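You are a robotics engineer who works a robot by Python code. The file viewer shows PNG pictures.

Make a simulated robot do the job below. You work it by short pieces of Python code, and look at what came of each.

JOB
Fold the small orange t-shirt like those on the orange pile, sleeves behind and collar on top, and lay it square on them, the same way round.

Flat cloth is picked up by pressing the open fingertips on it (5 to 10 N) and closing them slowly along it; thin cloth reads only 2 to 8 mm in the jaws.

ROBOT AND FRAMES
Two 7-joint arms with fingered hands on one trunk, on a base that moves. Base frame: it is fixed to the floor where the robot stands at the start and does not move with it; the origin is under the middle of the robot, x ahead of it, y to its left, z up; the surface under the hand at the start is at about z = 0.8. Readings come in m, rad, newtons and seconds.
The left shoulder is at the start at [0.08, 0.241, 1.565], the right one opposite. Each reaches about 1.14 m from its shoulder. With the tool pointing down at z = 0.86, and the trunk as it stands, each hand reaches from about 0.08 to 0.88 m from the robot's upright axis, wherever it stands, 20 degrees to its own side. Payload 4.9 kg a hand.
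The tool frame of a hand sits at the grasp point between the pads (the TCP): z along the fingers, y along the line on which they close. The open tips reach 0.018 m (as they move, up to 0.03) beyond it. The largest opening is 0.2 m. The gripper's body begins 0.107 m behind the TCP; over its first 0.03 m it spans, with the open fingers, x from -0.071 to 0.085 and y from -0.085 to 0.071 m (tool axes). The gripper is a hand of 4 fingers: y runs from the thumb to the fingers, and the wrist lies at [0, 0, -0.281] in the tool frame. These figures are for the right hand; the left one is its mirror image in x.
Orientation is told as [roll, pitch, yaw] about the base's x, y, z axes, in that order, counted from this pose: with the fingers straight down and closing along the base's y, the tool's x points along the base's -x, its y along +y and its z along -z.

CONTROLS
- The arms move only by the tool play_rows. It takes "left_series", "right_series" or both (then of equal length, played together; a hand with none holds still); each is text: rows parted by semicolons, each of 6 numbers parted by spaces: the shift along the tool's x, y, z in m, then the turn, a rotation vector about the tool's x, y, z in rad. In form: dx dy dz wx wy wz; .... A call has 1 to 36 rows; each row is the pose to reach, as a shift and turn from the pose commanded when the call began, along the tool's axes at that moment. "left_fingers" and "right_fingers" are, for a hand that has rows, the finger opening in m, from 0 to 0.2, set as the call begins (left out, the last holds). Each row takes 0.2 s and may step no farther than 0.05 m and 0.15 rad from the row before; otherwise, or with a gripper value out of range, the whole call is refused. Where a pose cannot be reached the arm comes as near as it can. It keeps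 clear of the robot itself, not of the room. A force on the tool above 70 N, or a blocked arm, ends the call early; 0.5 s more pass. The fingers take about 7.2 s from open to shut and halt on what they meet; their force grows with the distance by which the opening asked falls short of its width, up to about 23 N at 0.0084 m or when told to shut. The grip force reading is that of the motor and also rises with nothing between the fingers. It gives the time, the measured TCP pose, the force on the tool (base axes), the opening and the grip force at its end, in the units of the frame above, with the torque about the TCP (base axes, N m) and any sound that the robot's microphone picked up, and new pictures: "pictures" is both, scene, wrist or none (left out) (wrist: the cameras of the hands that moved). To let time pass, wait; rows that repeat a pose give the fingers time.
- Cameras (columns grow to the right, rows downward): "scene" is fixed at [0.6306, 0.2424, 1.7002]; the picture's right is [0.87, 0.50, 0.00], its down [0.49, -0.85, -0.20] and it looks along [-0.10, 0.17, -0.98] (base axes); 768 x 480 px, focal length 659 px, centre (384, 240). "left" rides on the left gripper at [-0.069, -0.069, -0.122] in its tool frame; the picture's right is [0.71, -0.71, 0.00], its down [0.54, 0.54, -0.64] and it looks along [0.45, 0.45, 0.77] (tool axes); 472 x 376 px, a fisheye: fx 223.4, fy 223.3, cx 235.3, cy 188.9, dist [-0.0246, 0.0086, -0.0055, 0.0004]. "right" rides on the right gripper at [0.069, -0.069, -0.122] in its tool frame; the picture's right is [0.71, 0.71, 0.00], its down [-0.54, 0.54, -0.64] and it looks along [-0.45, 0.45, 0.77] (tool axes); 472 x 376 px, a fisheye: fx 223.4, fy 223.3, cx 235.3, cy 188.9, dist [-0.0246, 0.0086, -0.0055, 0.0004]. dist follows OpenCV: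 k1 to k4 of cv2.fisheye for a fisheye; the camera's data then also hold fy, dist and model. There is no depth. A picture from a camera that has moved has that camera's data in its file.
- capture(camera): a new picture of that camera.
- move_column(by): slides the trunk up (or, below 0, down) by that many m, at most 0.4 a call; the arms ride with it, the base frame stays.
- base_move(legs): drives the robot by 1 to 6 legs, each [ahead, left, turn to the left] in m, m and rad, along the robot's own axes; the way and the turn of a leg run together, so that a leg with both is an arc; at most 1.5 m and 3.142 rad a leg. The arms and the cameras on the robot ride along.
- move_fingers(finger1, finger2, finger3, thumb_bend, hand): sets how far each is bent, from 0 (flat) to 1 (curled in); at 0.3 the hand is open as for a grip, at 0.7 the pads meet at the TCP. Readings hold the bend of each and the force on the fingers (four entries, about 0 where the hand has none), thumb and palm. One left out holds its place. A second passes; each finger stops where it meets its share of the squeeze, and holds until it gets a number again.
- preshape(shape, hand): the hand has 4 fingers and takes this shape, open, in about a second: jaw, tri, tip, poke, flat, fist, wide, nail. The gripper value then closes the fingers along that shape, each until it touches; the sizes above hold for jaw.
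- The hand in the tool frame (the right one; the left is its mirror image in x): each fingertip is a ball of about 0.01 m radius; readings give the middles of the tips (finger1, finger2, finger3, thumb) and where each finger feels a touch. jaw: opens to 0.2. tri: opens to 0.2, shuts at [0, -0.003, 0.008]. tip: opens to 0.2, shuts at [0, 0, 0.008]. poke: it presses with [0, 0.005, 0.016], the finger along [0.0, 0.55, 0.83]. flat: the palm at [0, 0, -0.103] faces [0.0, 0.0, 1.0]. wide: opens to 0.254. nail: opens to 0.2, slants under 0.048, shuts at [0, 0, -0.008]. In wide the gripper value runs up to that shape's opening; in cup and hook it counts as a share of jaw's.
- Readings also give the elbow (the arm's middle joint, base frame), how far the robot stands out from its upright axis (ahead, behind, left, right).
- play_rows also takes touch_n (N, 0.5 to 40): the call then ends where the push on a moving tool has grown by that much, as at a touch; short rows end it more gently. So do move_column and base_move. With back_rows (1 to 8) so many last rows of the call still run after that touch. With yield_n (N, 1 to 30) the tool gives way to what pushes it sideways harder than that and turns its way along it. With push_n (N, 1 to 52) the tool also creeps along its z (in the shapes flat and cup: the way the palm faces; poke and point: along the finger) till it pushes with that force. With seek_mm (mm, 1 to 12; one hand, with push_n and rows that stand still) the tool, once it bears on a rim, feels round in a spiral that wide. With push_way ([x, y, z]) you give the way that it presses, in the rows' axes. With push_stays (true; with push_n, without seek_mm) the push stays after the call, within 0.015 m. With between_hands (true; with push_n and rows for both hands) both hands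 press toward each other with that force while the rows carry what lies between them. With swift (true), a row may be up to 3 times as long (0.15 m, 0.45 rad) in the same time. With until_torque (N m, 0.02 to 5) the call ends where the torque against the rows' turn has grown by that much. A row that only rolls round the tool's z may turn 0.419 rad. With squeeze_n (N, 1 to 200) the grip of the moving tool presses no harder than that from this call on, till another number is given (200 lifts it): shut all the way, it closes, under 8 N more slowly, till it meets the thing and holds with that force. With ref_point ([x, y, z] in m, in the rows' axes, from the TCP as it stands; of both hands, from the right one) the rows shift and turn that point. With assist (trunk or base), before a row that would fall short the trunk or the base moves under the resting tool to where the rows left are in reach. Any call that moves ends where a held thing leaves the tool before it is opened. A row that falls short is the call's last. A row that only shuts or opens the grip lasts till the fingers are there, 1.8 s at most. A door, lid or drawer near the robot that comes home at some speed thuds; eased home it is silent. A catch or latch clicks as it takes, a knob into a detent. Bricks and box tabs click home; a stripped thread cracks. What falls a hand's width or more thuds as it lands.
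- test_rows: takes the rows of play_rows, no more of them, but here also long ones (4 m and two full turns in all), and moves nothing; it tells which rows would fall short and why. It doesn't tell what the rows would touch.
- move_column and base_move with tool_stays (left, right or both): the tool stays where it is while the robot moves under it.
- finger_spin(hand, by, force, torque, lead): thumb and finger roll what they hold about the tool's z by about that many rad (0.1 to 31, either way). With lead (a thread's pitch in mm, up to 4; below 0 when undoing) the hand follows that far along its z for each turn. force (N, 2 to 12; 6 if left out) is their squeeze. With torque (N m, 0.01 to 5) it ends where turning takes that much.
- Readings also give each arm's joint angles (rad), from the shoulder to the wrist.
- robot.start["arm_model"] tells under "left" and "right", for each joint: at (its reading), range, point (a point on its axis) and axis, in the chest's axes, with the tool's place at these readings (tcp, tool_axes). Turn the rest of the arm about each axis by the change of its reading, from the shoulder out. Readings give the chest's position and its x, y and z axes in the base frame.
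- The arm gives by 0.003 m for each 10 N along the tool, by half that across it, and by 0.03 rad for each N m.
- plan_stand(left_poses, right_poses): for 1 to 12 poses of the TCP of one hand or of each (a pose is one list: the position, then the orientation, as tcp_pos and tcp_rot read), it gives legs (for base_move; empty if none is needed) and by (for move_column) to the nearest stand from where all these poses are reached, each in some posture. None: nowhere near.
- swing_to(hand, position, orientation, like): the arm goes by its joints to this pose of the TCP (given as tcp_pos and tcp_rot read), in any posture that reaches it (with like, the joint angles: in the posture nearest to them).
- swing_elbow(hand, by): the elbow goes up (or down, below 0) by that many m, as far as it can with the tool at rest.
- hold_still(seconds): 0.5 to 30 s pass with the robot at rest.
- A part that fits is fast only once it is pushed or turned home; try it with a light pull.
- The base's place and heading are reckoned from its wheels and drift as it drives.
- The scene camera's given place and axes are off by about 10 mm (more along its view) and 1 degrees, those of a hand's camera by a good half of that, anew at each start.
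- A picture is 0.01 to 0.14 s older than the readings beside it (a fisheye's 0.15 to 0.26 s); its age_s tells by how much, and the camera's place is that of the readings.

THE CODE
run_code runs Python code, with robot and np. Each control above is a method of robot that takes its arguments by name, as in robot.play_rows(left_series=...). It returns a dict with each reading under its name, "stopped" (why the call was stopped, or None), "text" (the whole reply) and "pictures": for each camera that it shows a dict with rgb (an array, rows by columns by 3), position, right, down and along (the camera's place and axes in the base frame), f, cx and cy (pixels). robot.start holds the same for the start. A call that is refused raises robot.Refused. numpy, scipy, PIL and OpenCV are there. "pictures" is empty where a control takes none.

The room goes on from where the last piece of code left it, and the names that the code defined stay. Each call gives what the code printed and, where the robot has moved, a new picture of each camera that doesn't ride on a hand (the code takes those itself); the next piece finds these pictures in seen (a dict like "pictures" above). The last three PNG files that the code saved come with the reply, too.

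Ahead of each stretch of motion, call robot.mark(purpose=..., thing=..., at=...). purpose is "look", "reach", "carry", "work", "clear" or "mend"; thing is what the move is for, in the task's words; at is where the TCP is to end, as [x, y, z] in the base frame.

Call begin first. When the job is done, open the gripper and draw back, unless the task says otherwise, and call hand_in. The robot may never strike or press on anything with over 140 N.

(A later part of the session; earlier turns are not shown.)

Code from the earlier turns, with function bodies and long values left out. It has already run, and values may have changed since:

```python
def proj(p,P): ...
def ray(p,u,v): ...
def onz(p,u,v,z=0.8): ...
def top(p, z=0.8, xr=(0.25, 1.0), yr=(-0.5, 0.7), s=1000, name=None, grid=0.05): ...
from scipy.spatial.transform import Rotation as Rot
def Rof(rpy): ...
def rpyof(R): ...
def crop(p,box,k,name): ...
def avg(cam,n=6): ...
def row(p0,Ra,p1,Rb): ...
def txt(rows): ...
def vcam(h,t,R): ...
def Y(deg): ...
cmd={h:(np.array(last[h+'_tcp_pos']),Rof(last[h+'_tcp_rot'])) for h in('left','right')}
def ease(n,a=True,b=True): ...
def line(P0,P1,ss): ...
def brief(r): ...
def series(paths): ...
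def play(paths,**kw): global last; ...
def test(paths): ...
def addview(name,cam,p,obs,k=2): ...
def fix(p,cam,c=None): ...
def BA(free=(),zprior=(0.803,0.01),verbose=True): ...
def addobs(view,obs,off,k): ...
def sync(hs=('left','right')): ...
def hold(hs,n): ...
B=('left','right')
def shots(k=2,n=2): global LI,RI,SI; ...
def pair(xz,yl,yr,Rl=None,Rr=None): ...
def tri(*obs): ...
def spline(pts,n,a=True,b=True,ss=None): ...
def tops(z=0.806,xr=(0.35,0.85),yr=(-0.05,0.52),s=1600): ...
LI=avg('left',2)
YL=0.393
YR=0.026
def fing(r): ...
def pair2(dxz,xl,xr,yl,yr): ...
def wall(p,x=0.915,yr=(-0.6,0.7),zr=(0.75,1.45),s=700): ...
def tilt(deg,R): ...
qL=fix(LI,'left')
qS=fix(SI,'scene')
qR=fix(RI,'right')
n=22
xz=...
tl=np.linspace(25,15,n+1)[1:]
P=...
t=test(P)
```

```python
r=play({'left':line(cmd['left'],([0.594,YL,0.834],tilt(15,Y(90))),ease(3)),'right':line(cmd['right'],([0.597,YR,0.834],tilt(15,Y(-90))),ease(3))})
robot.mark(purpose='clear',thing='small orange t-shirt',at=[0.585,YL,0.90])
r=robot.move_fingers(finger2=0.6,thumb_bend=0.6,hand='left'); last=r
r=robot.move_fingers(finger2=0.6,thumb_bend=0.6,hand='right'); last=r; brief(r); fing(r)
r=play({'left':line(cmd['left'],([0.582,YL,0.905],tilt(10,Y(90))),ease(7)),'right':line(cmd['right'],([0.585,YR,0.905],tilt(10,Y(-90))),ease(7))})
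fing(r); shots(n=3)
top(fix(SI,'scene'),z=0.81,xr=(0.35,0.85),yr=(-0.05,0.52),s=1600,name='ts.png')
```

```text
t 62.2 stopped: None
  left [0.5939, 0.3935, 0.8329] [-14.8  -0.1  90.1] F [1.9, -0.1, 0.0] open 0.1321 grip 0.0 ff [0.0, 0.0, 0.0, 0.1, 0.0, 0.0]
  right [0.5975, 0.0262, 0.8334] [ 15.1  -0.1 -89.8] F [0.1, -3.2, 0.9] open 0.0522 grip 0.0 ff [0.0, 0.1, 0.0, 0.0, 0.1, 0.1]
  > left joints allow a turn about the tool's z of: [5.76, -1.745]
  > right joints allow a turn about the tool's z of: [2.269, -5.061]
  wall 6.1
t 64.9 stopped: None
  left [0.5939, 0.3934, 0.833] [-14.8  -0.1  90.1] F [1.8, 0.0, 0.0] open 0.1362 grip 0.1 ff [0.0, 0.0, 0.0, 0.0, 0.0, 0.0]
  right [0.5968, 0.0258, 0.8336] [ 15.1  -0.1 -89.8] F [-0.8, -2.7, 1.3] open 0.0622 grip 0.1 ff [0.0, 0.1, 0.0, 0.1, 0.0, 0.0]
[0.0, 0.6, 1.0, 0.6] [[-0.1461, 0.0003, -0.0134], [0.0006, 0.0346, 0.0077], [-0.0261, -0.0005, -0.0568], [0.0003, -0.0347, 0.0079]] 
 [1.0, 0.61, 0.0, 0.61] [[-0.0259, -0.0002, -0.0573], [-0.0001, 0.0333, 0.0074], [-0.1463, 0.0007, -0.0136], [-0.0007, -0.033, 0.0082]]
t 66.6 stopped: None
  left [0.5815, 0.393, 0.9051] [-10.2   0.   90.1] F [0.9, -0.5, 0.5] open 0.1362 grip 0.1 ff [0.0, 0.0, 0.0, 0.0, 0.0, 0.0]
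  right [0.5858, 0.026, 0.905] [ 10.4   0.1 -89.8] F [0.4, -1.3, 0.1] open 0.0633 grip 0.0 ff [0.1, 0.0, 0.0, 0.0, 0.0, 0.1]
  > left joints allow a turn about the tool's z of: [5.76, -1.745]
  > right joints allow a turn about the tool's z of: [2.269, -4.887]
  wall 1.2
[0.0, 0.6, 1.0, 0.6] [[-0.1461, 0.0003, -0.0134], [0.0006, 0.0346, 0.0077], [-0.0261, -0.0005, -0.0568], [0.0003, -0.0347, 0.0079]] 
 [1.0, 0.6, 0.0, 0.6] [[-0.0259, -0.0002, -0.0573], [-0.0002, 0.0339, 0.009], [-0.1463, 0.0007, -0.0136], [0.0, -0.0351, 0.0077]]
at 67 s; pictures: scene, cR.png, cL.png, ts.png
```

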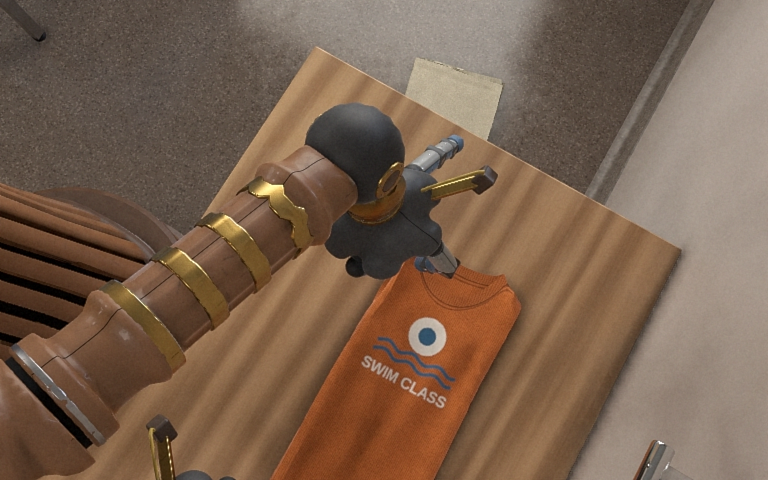

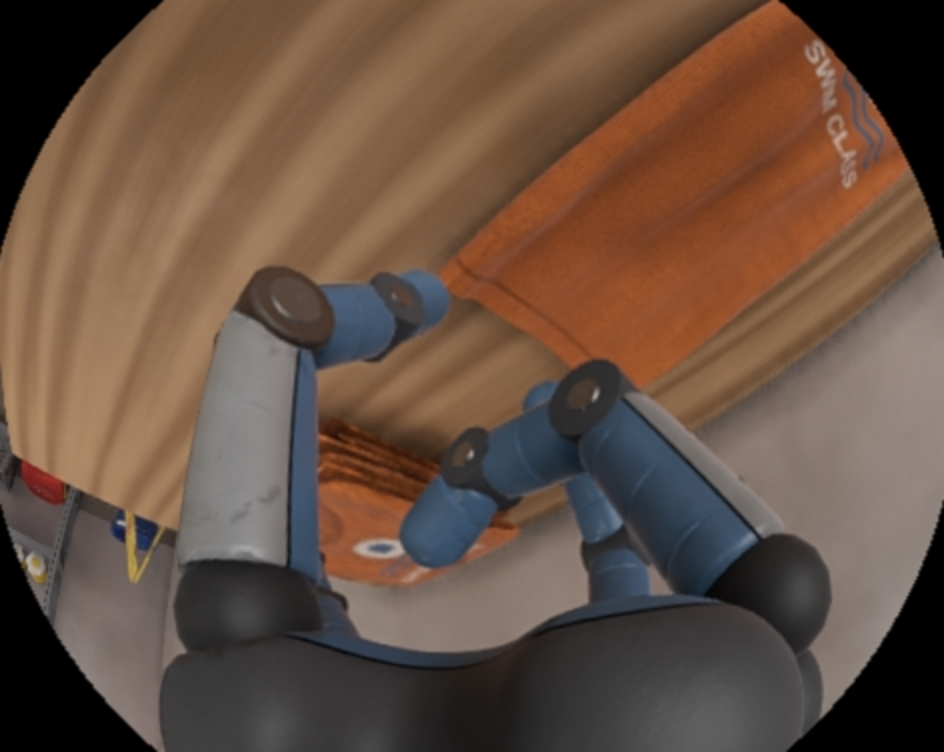

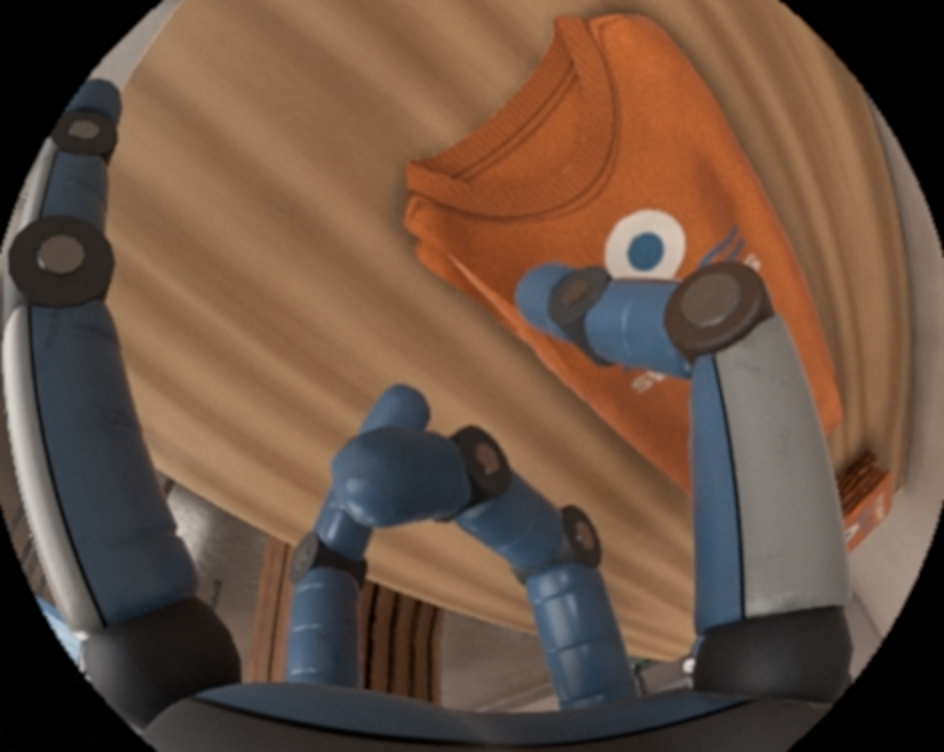

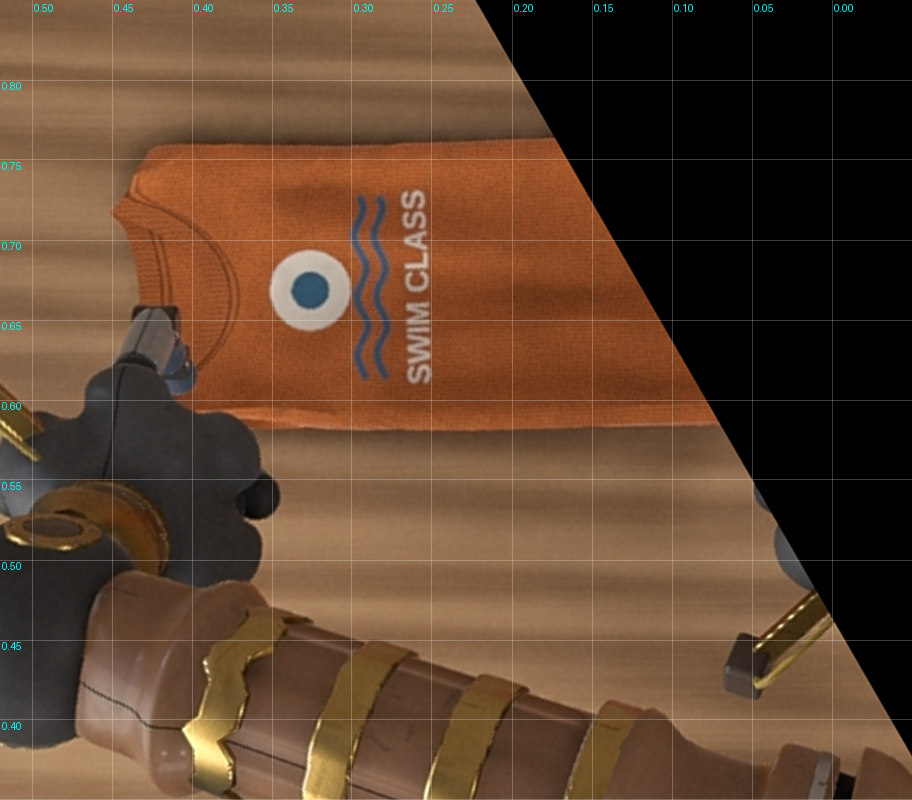

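```python
def Rz(d): return Rot.from_euler('z',np.radians(d)).as_matrix()
def Ry(d): return Rot.from_euler('y',np.radians(d)).as_matrix()
def rig(mid,yaw,lean,tL,tR,half=0.07,yawL=0,yawR=0):
    # frame of the held fold line: local +x toward left hand; lean = turn about the fold line (wrists toward the collar side)
    G=Rz(yaw)@Rot.from_euler('x',-np.radians(lean)).as_matrix()
    out={}
    for h,s,t,y in(('left',1,tL,yawL),('right',-1,tR,yawR)):
        R=G@tilt(t,Y(y)); tip=np.asarray(mid)+G@np.array([s*half,0,0])
        out[h]=(tip-0.008*R[:,2],R)
    return out
def paths(L): return {h:[p[h] for p in L] for h in B}
def seq(tL,tR,yawL=0,yawR=0,dy=0):
    k=dict(yawL=yawL,yawR=yawR)
    return [rig([0.672,0.224,0.90],0,0,tL,tR,**k),rig([0.672,0.224,0.816],0,0,tL,tR,**k),rig([0.63,0.224,1.0],0,0,tL,tR,**k),rig([0.6,0.2,1.09],20,0,tL,tR,**k),
       rig([0.56,0.0+dy/2,1.10],60,5,0,tR,**k),rig([0.57,-0.25+dy,1.08],95,10,0,tR,**k),rig([0.70,-0.237+dy,0.99],95,15,0,tR,**k),rig([0.805,-0.227+dy,0.885],95,15,0,tR,**k)]
for a in [(0,30),(10,40),(5,35,-20)]:
    print(a); test(paths(seq(*a))); print()
print(last['left_joint angles'],last['left_elbow'],last['right_joint angles'],last['right_elbow'])
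```

```text
(0, 30)
left hand would fall short: row 6, 7, 8 (row 6: the arm would meet the robot's body; short by 0.037 m and 0.105 rad; another posture of the arm reaches the last pose; with assist the robot looks for a place from which the rows are in reach)
right hand would fall short: row 6, 8 (row 6: joint 6, 7 at its end (1 is at the shoulder); short by 0.006 m and 0.14 rad; another posture of the arm reaches the last pose; with assist the robot looks for a place from which the rows are in reach)
left fingertips at the last pose, as now bent (base frame): [[0.78, -0.012, 0.905], [0.765, -0.16, 0.876], [0.779, -0.133, 0.947], [0.832, -0.154, 0.894]]
right fingertips at the last pose, as now bent (base frame): [[0.794, -0.308, 0.951], [0.779, -0.299, 0.874], [0.778, -0.183, 0.972], [0.845, -0.294, 0.893]]

(10, 40)
left hand would fall short: row 6, 7, 8 (row 6: the arm would meet the robot's body; short by 0.036 m and 0.105 rad; another posture of the arm reaches the last pose; with assist the robot looks for a place from which the rows are in reach)
right hand would fall short: row 6, 8 (row 6: joint 6, 7 at its end (1 is at the shoulder); short by 0.003 m and 0.07 rad; the last pose is in reach with the trunk moved by -0.15 m; with assist the robot looks for a place from which the rows are in reach)
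left fingertips at the last pose, as now bent (base frame): [[0.78, -0.012, 0.905], [0.765, -0.16, 0.876], [0.779, -0.133, 0.947], [0.832, -0.154, 0.894]]
right fingertips at the last pose, as now bent (base frame): [[0.796, -0.32, 0.948], [0.779, -0.299, 0.875], [0.775, -0.201, 0.99], [0.845, -0.294, 0.893]]

(5, 35, -20)
left hand would fall short: row 6, 7, 8 (row 6: the arm would meet the other arm; short by 0.117 m and 0.297 rad; another posture of the arm reaches the last pose; with assist the robot looks for a place from which the rows are in reach)
right hand would fall short: row 6 (row 6: joint 6, 7 at its end (1 is at the shoulder); short by 0.004 m and 0.105 rad; another posture of the arm reaches the last pose; with assist the robot looks for a place from which the rows are in reach)
left fingertips at the last pose, as now bent (base frame): [[0.829, -0.017, 0.918], [0.766, -0.148, 0.876], [0.788, -0.133, 0.95], [0.831, -0.166, 0.893]]
right fingertips at the last pose, as now bent (base frame): [[0.795, -0.314, 0.95], [0.779, -0.299, 0.874], [0.776, -0.192, 0.982], [0.845, -0.294, 0.893]]

[-0.667, 1.1, 2.084, 1.778, -0.777, -1.196, 1.731] [0.408, 0.029, 1.343] [0.463, 0.38, -1.299, 1.641, 0.229, -1.614, 0.862] [0.255, -0.284, 1.154]
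at 67 s; pictures: scene
```

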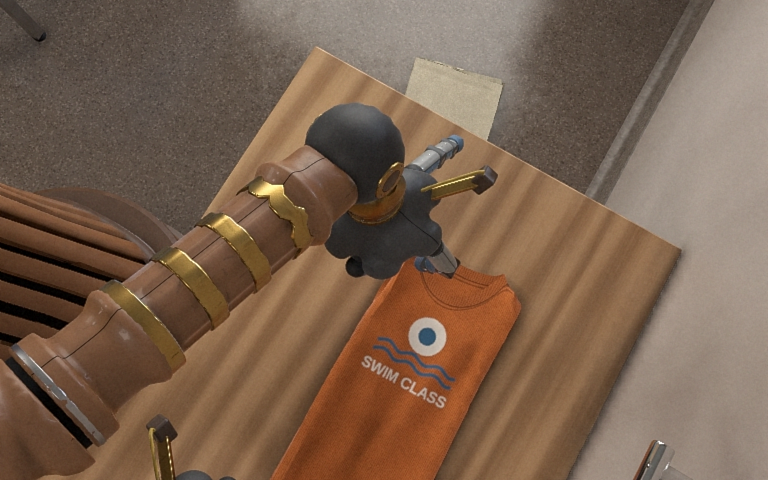

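```python
for dy in (0.25,0.33,0.40,0.46):
  for a in [(0,30),(8,38)]:
    print(dy,a); r_=robot.test_rows(**series(paths(seq(*a,dy=dy)))); print([l for l in r_['text'].split('\n') if 'fingertips' not in l])
```

```text
0.25 (0, 30)
['right hand would fall short: row 6 (row 6: the arm would meet the other arm; short by 0.082 m and 3.194 rad; another posture of the arm reaches the last pose; with assist the robot looks for a place from which the rows are in reach)']
0.25 (8, 38)
['right hand would fall short: row 6 (row 6: the arm would meet the other arm; short by 0.084 m and 3.264 rad; another posture of the arm reaches the last pose; with assist the robot looks for a place from which the rows are in reach)']
0.33 (0, 30)
['right hand would fall short: row 6, 7 (row 6: the arm would meet the other arm; short by 0.064 m and 3.281 rad; another posture of the arm reaches the last pose; with assist the robot looks for a place from which the rows are in reach)']
0.33 (8, 38)
['right hand would fall short: row 6 (row 6: the arm would meet the other arm; short by 0.065 m and 3.334 rad; another posture of the arm reaches the last pose; with assist the robot looks for a place from which the rows are in reach)']
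0.4 (0, 30)
['right hand would fall short: row 6 (row 6: the arm would meet the other arm; short by 0.05 m and 3.421 rad; another posture of the arm reaches the last pose; with assist the robot looks for a place from which the rows are in reach)']
0.4 (8, 38)
['right hand would fall short: row 6 (row 6: the arm would meet the other arm; short by 0.05 m and 3.421 rad; another posture of the arm reaches the last pose; with assist the robot looks for a place from which the rows are in reach)']
0.46 (0, 30)
['right hand would fall short: row 6 (row 6: the arm would meet the other arm; short by 0.038 m and 3.403 rad; another posture of the arm reaches the last pose; with assist the robot looks for a place from which the rows are in reach)']
0.46 (8, 38)
['right hand would fall short: row 6 (row 6: the arm would meet the other arm; short by 0.039 m and 3.438 rad; another posture of the arm reaches the last pose; with assist the robot looks for a place from which the rows are in reach)']
at 67 s; pictures: scene
```

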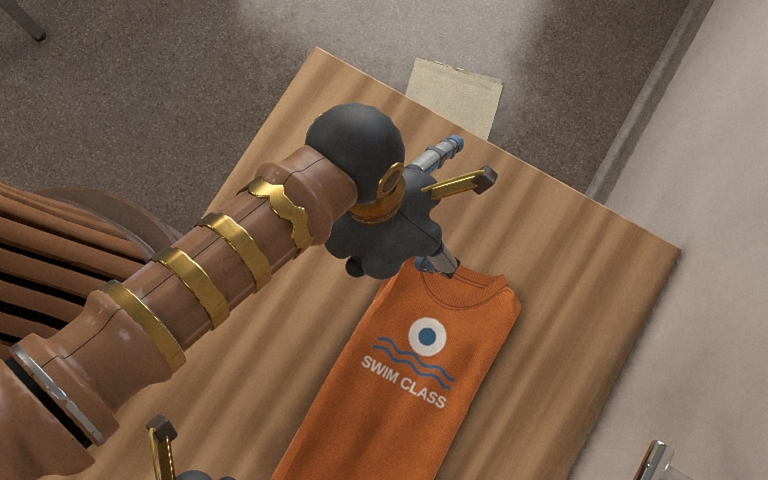

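```python
def series(paths):
    out={}
    for h,P in paths.items():
        rows=[]; prev=np.zeros(3)
        for p,R in P:
            r_=row(cmd[h][0],cmd[h][1],p,R); w=r_[3:]; a=np.linalg.norm(w)
            if a>1e-6:
                w2=w/a*(a-2*np.pi)
                if np.linalg.norm(w2-prev)<np.linalg.norm(w-prev): r_[3:]=w2
            prev=r_[3:].copy(); rows.append(r_)
        out[h+'_series']=txt(rows)
    return out
def tq(P):
    r_=robot.test_rows(**series(P)); o=[l for l in r_['text'].split('\n') if 'fingertips' not in l]; print(o); return 'every row is in reach' in r_['text']
def seq2(tL,tR,dy,tR2=None,xm=0.57):
    tR2=tR if tR2 is None else tR2
    L=[rig([0.672,0.224,0.90],0,0,tL,tR),rig([0.672,0.224,0.816],0,0,tL,tR),rig([0.655,0.224,0.92],0,0,tL,tR),rig([0.63,0.224,1.02],0,0,tL,tR)]
    for s in np.linspace(0,1,7)[1:]:
        L.append(rig([0.63+(xm-0.63)*s,0.224+(-0.25+dy-0.224)*s,1.02+0.07*min(1,3*s)],95*s,10*s,tL*(1-s),tR+(tR2-tR)*s))
    L+=[rig([0.64,-0.243+dy,1.04],95,15,0,tR2),rig([0.72,-0.237+dy,0.97],95,15,0,tR2),rig([0.805,-0.227+dy,0.885],95,15,0,tR2)]
    return L
for dy in (0.15,0.25,0.33,0.40,0.46):
  for a in [(0,30),(8,38)]:
    print(dy,a); tq(paths(seq2(*a,dy=dy)))
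```

```text
0.15 (0, 30)
['every row is in reach']
0.15 (8, 38)
['every row is in reach']
0.25 (0, 30)
['right hand would fall short: row 13 (row 13: joint 7 at its end (1 is at the shoulder); short by 0.004 m and 0.0 rad; another posture of the arm reaches the last pose; with assist the robot looks for a place from which the rows are in reach)']
0.25 (8, 38)
['every row is in reach']
0.33 (0, 30)
['every row is in reach']
0.33 (8, 38)
['every row is in reach']
0.4 (0, 30)
['every row is in reach']
0.4 (8, 38)
['every row is in reach']
0.46 (0, 30)
['every row is in reach']
0.46 (8, 38)
['every row is in reach']
at 67 s; pictures: scene
```

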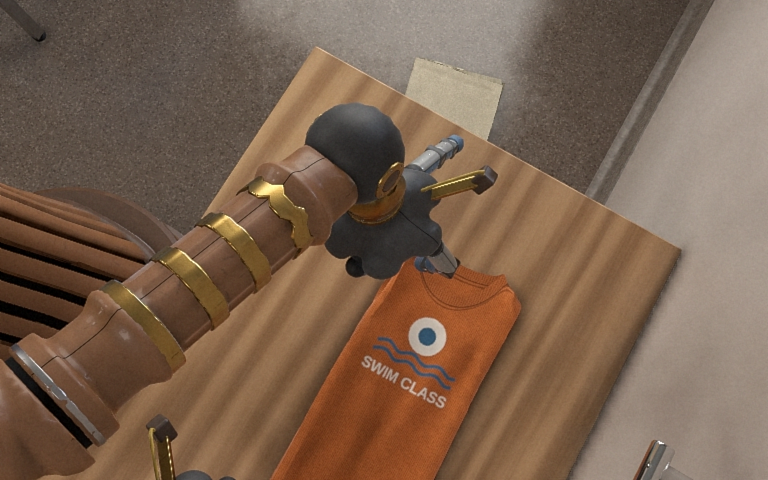

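```python
qR=fix(RI,'right'); qS=fix(SI,'scene'); qL=fix(LI,'left')
print('hem',onz(qR,480/2,305/2,0.81),onz(qR,560/2,352/2,0.81),'collar',onz(qS,504,275,0.81),onz(qL,555/2,16/2,0.81),onz(qL,407/2,160/2,0.81))
TL,TR=8,38; YM=0.223; XM=0.672
G=rig([XM,YM,0.86],0,0,TL,TR); n=20
P={h:line(cmd[h],G[h],ease(n)) for h in B}
if tq(P):
    robot.mark(purpose='reach',thing='small orange t-shirt',at=[0.742,YM,0.825])
    r=robot.move_fingers(finger3=0.48,hand='right'); r=robot.move_fingers(finger1=0.5,hand='left'); last=r; fing(r)
    r=play(P); fing(r); shots(n=3)
```

```text
hem [0.62194139 0.00353281 0.81      ] [0.69192669 0.01147321 0.81      ] collar [0.71844963 0.44983564 0.81      ] [0.71636995 0.45249249 0.81      ] [0.61255133 0.44861805 0.81      ]
['every row is in reach']
[0.32, 0.6, 1.0, 0.6] [[-0.106, -0.0003, 0.0097], [0.0006, 0.0346, 0.0077], [-0.0261, -0.0005, -0.0568], [0.0003, -0.0347, 0.0079]] 
 [1.0, 0.6, 0.42, 0.6] [[-0.0259, -0.0002, -0.0573], [-0.0002, 0.0339, 0.009], [-0.0777, -0.0005, 0.0114], [0.0, -0.0351, 0.0077]]
t 73.7 stopped: None
  left [0.7406, 0.2231, 0.8669] [-0.2 -7.8  0.1] F [0.2, 0.7, 1.1] open 0.054 grip 0.1 ff [0.1, 0.0, 0.0, 0.1, 0.0, 0.1]
  right [0.5969, 0.2229, 0.866] [  0.  -38.    0.1] F [0.3, -1.9, -0.1] open 0.0633 grip 0.1 ff [0.1, 0.1, 0.1, 0.0, 0.1, 0.0]
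  > left joints allow a turn about the tool's z of: [0.175, -2.269]
  > right joints allow a turn about the tool's z of: [3.316, -0.175]
  wall 3.8
[0.5, 0.6, 1.0, 0.6] [[-0.0586, -0.0002, 0.0079], [0.0006, 0.0346, 0.0077], [-0.0261, -0.0005, -0.0568], [0.0003, -0.0347, 0.0079]] 
 [1.0, 0.6, 0.48, 0.6] [[-0.0259, -0.0002, -0.0573], [-0.0002, 0.0339, 0.009], [-0.0647, 0.0002, 0.0084], [0.0, -0.0351, 0.0077]]
at 74 s; pictures: scene, cR.png, cL.png
```

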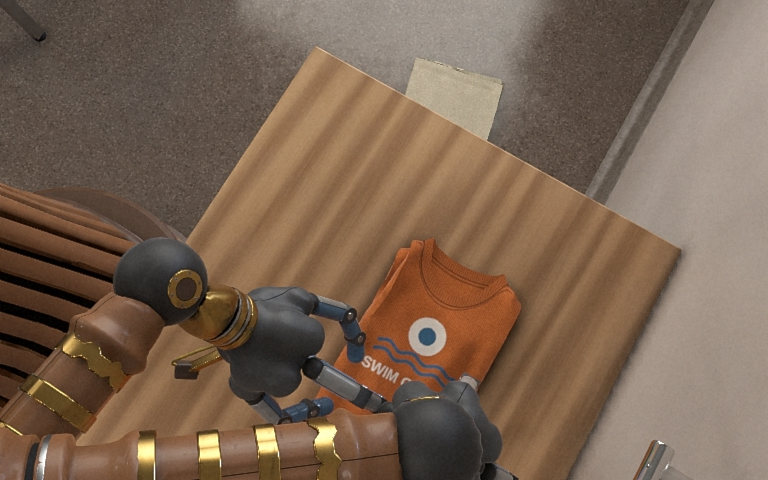

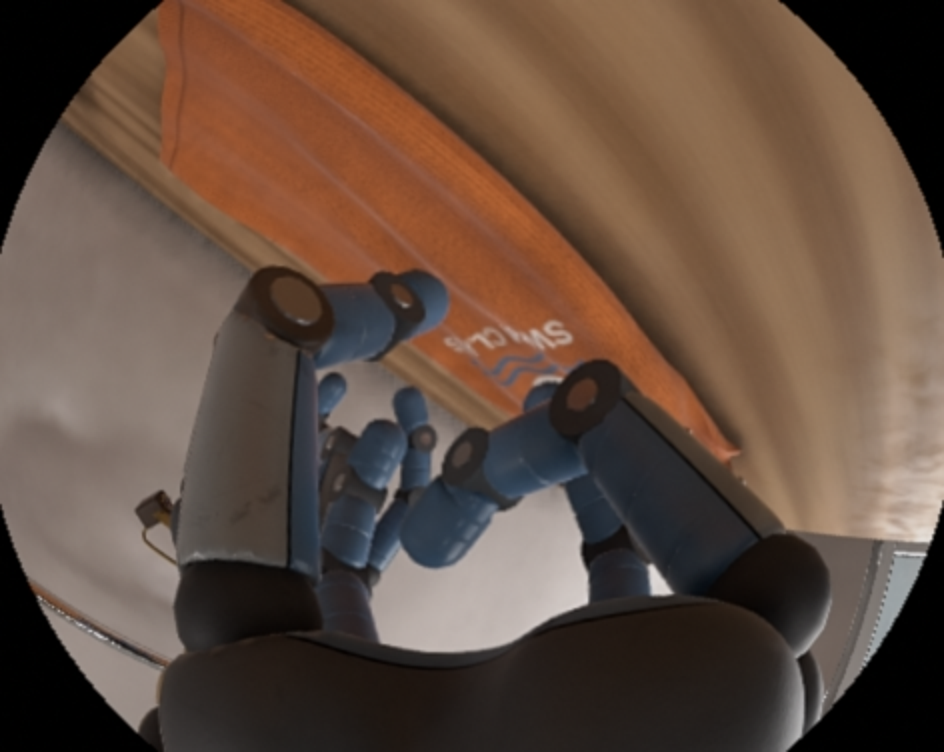

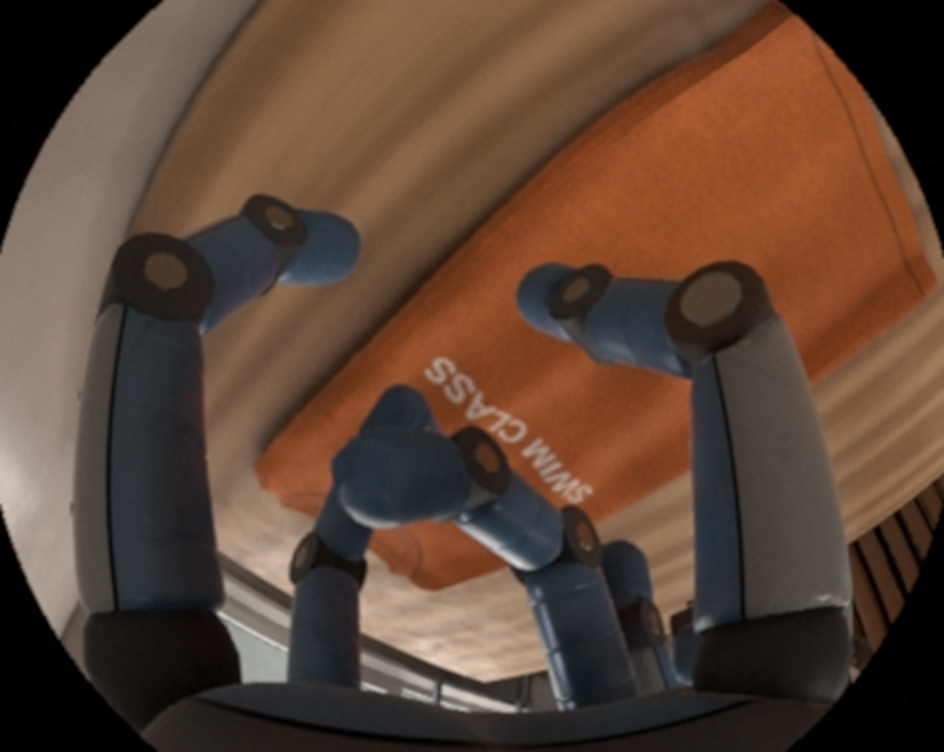

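```python
qR=fix(RI,'right'); qS=fix(SI,'scene'); qL=fix(LI,'left')
ds=ray(qS,657,445); o=qS['position']
for uv in [(20,297),(50,318),(80,333)]:
    d=ray(qR,*uv); A=np.array([[ds[0],-d[0]],[ds[2],-d[2]]]); t_=np.linalg.solve(A,(qR['position']-o)[[0,2]]); print('rail',(qR['position']+t_[1]*d).round(3))
tops(z=0.812,xr=(0.5,0.85))
crop(SI,(330,220,540,420),5,'cS.png')
```

```text
rail [0.845 0.077 1.168]
rail [0.844 0.143 1.172]
rail [0.844 0.205 1.172]
at 74 s; pictures: tl.png, tr.png, cS.png
```

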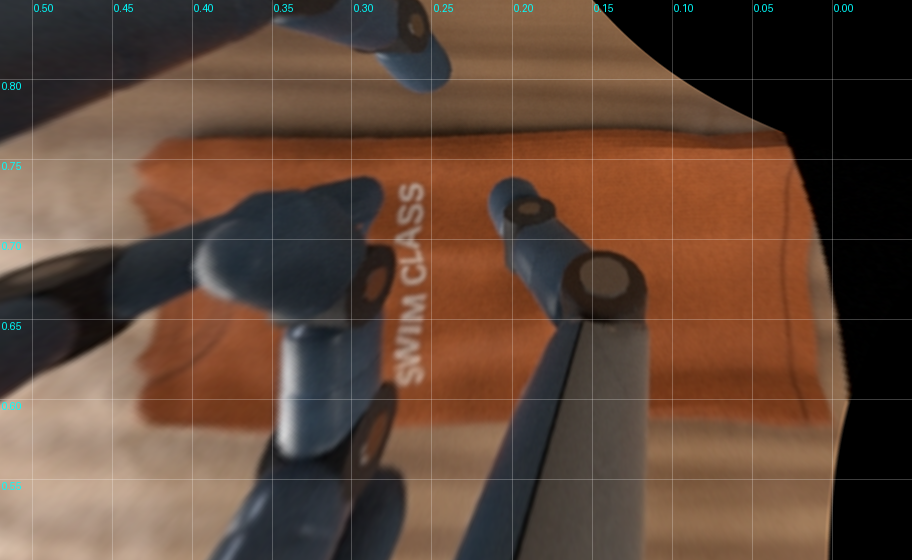

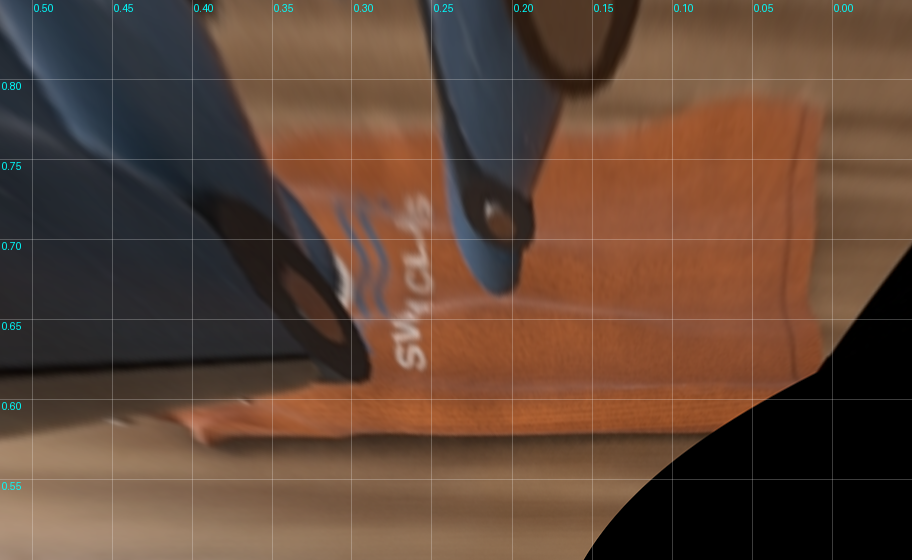

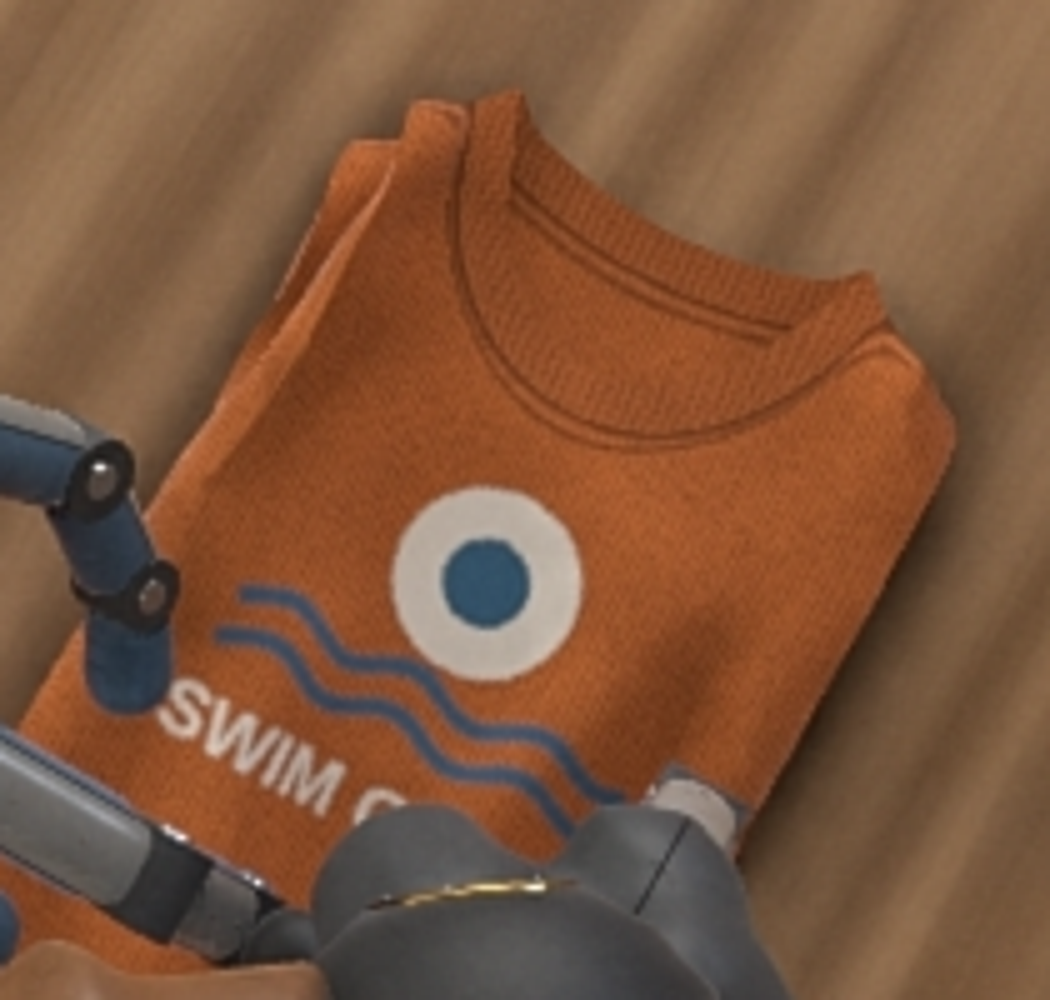

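```python
G=rig([0.6725,YM,0.819],0,0,TL,TR)
r=play({h:line(cmd[h],G[h],ease(6)) for h in B})
way=(tilt(23,Y(0)).T@np.array([0,0,-1.])).round(3).tolist(); print(way)
r=play(hold(B,10),push_n=9,push_way=way); sync(); fing(r)
def tipsw(r):
    for h in B:
        R=Rof(r[h+'_tcp_rot']); print(h,(np.array(r[h+'_tcp_pos'])+np.array(r[h+'_fingertips'])@R.T).round(4).tolist())
tipsw(r); shots()
```

```text
t 75.3 stopped: None
  left [0.7414, 0.2234, 0.8262] [-0.2 -7.8  0.1] F [-0.1, -0.7, 1.9] open 0.054 grip 0.0 ff [0.0, 0.0, 0.1, 0.1, 0.0, 0.0]
  right [0.5979, 0.2233, 0.8251] [  0. -38.   0.] F [-1.3, -1.8, 2.5] open 0.0633 grip 0.0 ff [0.0, 0.0, 0.1, 0.1, 0.0, 0.1]
  > left joints allow a turn about the tool's z of: [0.524, -2.269]
  > right joints allow a turn about the tool's z of: [3.316, -0.349]
  wall 6.3
[0.391, 0.0, 0.921]
t 77.7 stopped: None
  left [0.7399, 0.2235, 0.8225] [-0.1 -8.   0.2] F [0.9, -0.4, 8.3] open 0.054 grip 0.1 ff [0.0, 0.0, 0.0, 0.1, 0.1, 0.1]
  right [0.5986, 0.2233, 0.8197] [ -0.1 -38.1   0.1] F [-1.7, -1.4, 8.9] open 0.0625 grip 0.2 ff [0.0, 0.0, 0.0, 0.0, 0.0, 0.0]
  > left joints allow a turn about the tool's z of: [0.524, -2.269]
  > right joints allow a turn about the tool's z of: [3.316, -0.349]
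  wall 18.6
[0.5, 0.6, 1.0, 0.6] [[-0.0586, -0.0002, 0.0079], [-0.0011, 0.0336, 0.0084], [-0.0261, -0.0005, -0.0568], [0.0003, -0.0347, 0.0079]] 
 [1.0, 0.6, 0.48, 0.6] [[-0.0259, -0.0002, -0.0573], [-0.0008, 0.034, 0.0083], [-0.0647, 0.0002, 0.0084], [0.0001, -0.034, 0.0084]]
left [[0.799, 0.2235, 0.8229], [0.7421, 0.2571, 0.8143], [0.7578, 0.2232, 0.8824], [0.7408, 0.1888, 0.8147]]
right [[0.5836, 0.2232, 0.8808], [0.6043, 0.2573, 0.8136], [0.6547, 0.2236, 0.853], [0.6037, 0.1893, 0.8131]]
at 78 s; pictures: scene, cR.png, cL.png
```

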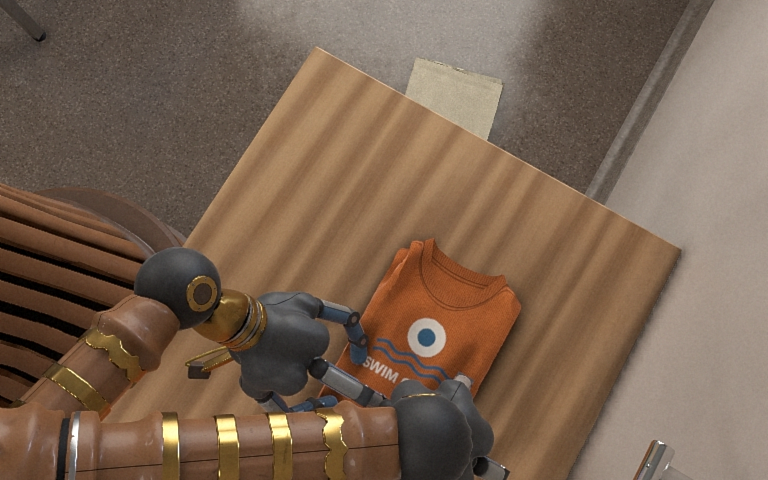

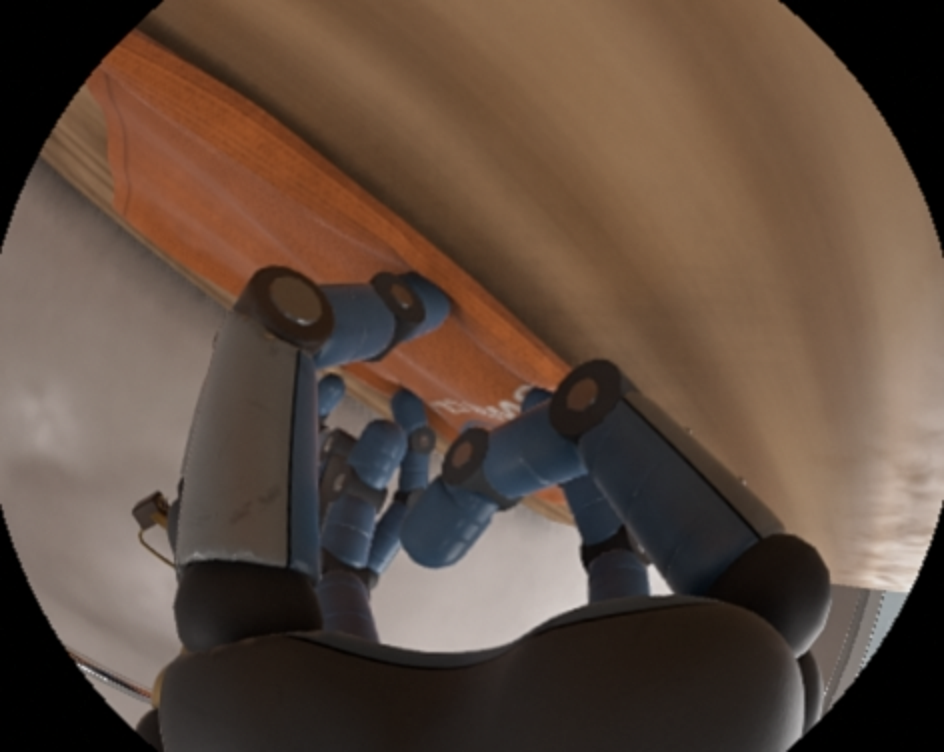

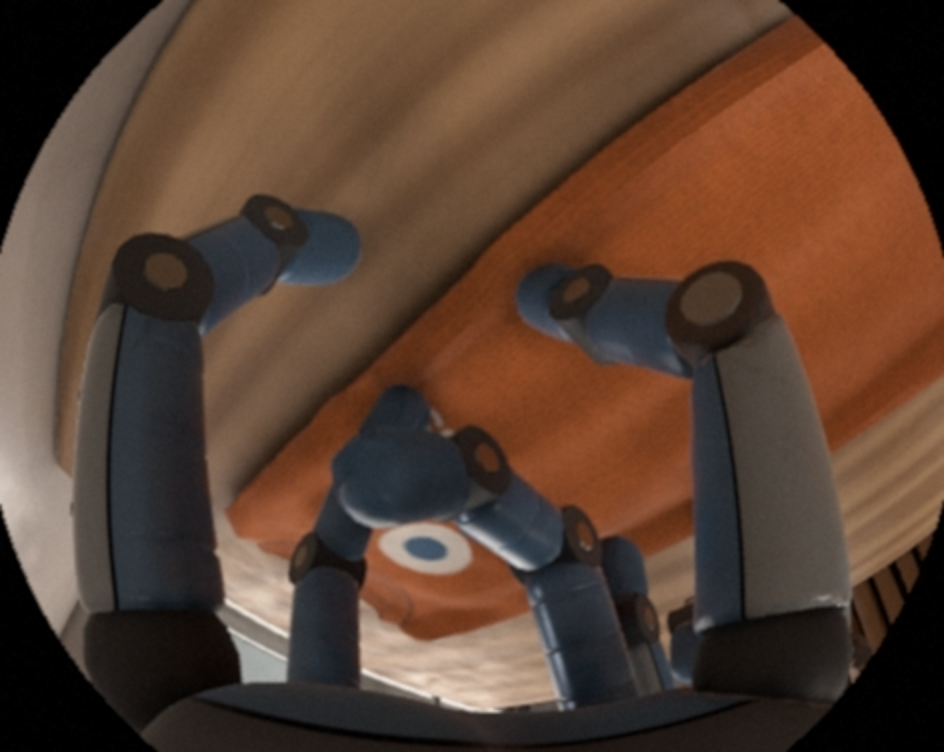

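```python
robot.mark(purpose='work',thing='small orange t-shirt',at=[0.74,YM,0.822])
r=robot.move_fingers(finger2=0.65,thumb_bend=0.65,hand='left'); fing(r)
r=robot.move_fingers(finger2=0.74,thumb_bend=0.74,hand='right'); fing(r)
r=robot.move_fingers(finger2=0.74,thumb_bend=0.74,hand='left'); last=r; brief(r); fing(r); tipsw(r)
shots(n=3)
```

```text
[0.5, 0.65, 1.0, 0.65] [[-0.0586, -0.0002, 0.0079], [0.0002, 0.0228, 0.0088], [-0.0261, -0.0005, -0.0568], [0.0003, -0.0222, 0.0082]] 
 [1.0, 0.6, 0.48, 0.6] [[-0.0259, -0.0002, -0.0573], [-0.0008, 0.034, 0.0083], [-0.0647, 0.0002, 0.0084], [0.0001, -0.034, 0.0084]]
[0.5, 0.65, 1.0, 0.65] [[-0.0586, -0.0002, 0.0079], [0.0004, 0.0212, 0.0078], [-0.0261, -0.0005, -0.0568], [0.0003, -0.0222, 0.0082]] 
 [1.0, 0.66, 0.48, 0.72] [[-0.0259, -0.0002, -0.0573], [-0.0022, 0.02, 0.0086], [-0.0647, 0.0002, 0.0084], [0.0002, -0.0043, 0.0039]]
t 81.6 stopped: None
  left [0.7398, 0.225, 0.8221] [ 0.  -7.9  0.2] F [0.7, 1.2, 7.4] open 0.0451 grip 0.1 ff [0.0, 0.0, 0.0, 0.0, 0.0, 0.0]
  right [0.599, 0.2242, 0.8193] [  0.3 -38.1  -0.1] F [0.0, -0.1, 5.7] open 0.0525 grip 0.2 ff [0.1, 0.0, 0.0, 0.0, 0.0, 0.0]
[0.5, 0.68, 1.0, 0.69] [[-0.0586, -0.0002, 0.0079], [-0.0011, 0.0152, 0.0079], [-0.0261, -0.0005, -0.0568], [-0.0002, -0.008, 0.0062]] 
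 [1.0, 0.67, 0.48, 0.72] [[-0.0259, -0.0002, -0.0573], [-0.0031, 0.0164, 0.0093], [-0.0647, 0.0002, 0.0084], [0.0, -0.0049, 0.0048]]
left [[0.7989, 0.225, 0.8223], [0.7419, 0.2402, 0.8144], [0.7578, 0.2246, 0.882], [0.7409, 0.217, 0.816]]
right [[0.584, 0.2237, 0.8804], [0.6072, 0.2406, 0.814], [0.6551, 0.2243, 0.8526], [0.602, 0.2193, 0.8155]]
at 82 s; pictures: scene, cR.png, cL.png
```

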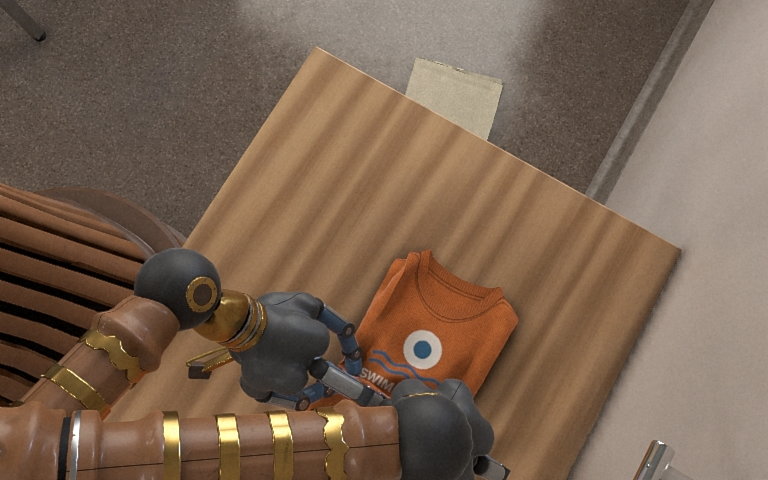

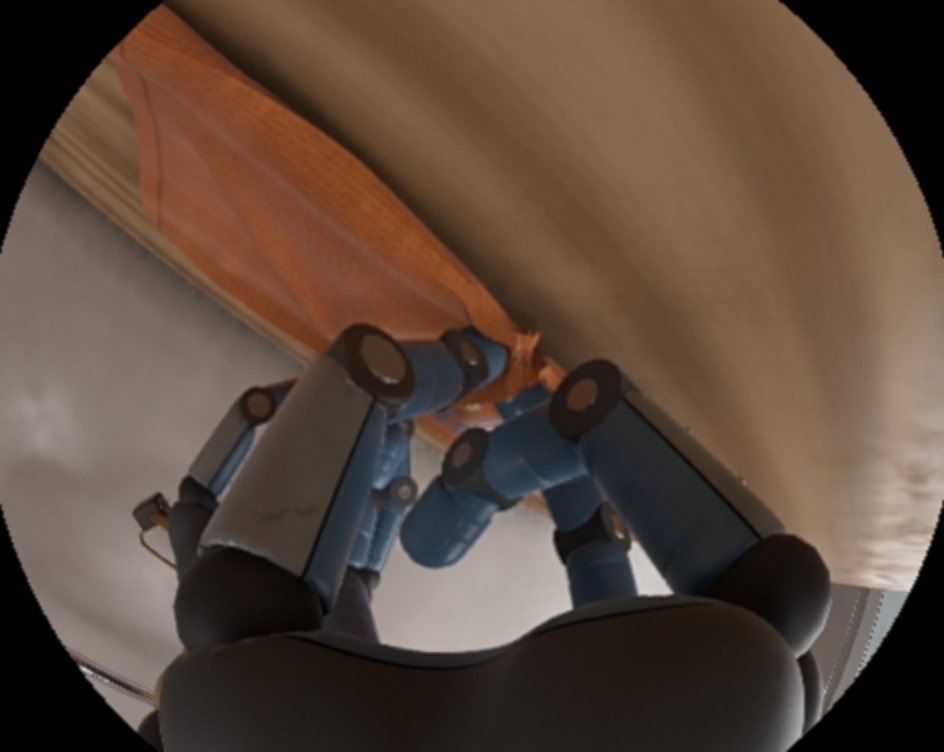

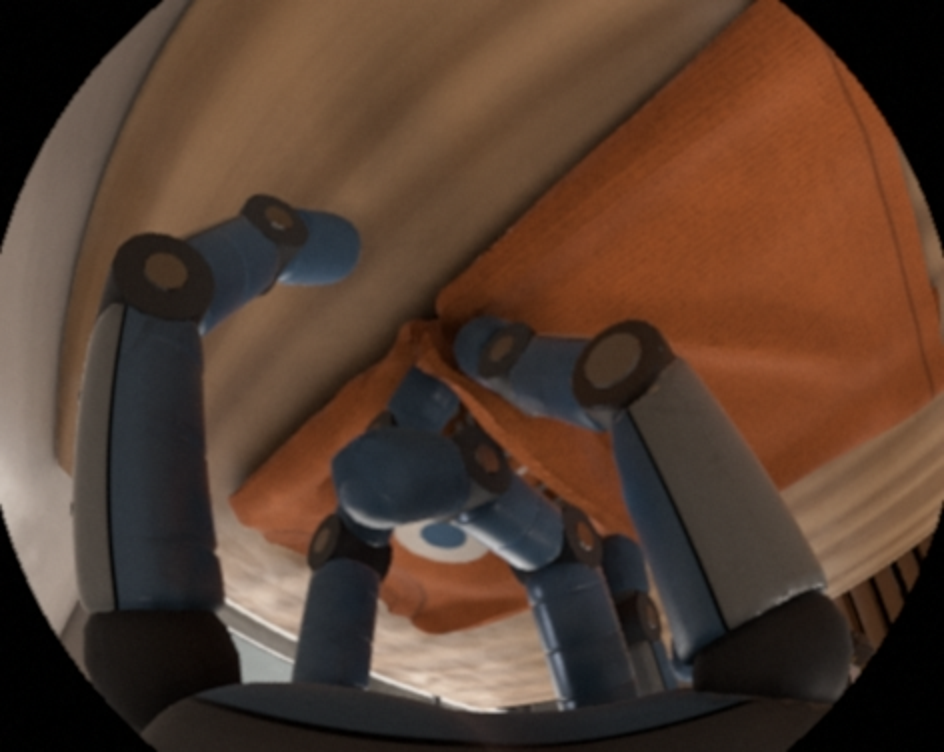

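```python
sync()
robot.mark(purpose='carry',thing='small orange t-shirt',at=[0.72,0.225,1.09])
HALF=0.0685
G=rig([0.670,0.225,0.895],0,0,TL,TR,half=HALF)
r=play({h:line(cmd[h],G[h],ease(9)) for h in B}); fing(r); tipsw(r); shots(n=3)
```

```text
t 83.7 stopped: None
  left [0.7373, 0.2234, 0.9006] [-0.3 -7.8  0.1] F [1.8, -0.4, -0.2] open 0.0451 grip 0.0 ff [0.0, 0.0, 0.0, 0.1, 0.0, 0.1]
  right [0.5968, 0.2236, 0.8995] [  0.1 -37.9   0. ] F [-1.2, -2.5, 0.7] open 0.0525 grip 0.0 ff [0.1, 0.1, 0.0, 0.0, 0.0, 0.1]
  > left joints allow a turn about the tool's z of: [0.0, -2.269]
  > right joints allow a turn about the tool's z of: [3.316, 0.0]
  wall 24.8
[0.5, 0.68, 1.0, 0.69] [[-0.0586, -0.0002, 0.0079], [-0.0003, 0.0145, 0.0091], [-0.0261, -0.0005, -0.0568], [0.0002, -0.0081, 0.007]] 
 [1.0, 0.67, 0.48, 0.69] [[-0.0259, -0.0002, -0.0573], [-0.0021, 0.0158, 0.0093], [-0.0647, 0.0002, 0.0084], [0.0, -0.0049, 0.0048]]
left [[0.7964, 0.2233, 0.9007], [0.7388, 0.2379, 0.8916], [0.7555, 0.2232, 0.9604], [0.7381, 0.2153, 0.8937]]
right [[0.5821, 0.2233, 0.9606], [0.6041, 0.2394, 0.8935], [0.653, 0.2238, 0.9326], [0.5998, 0.2187, 0.8957]]
at 84 s; pictures: scene, cR.png, cL.png
```

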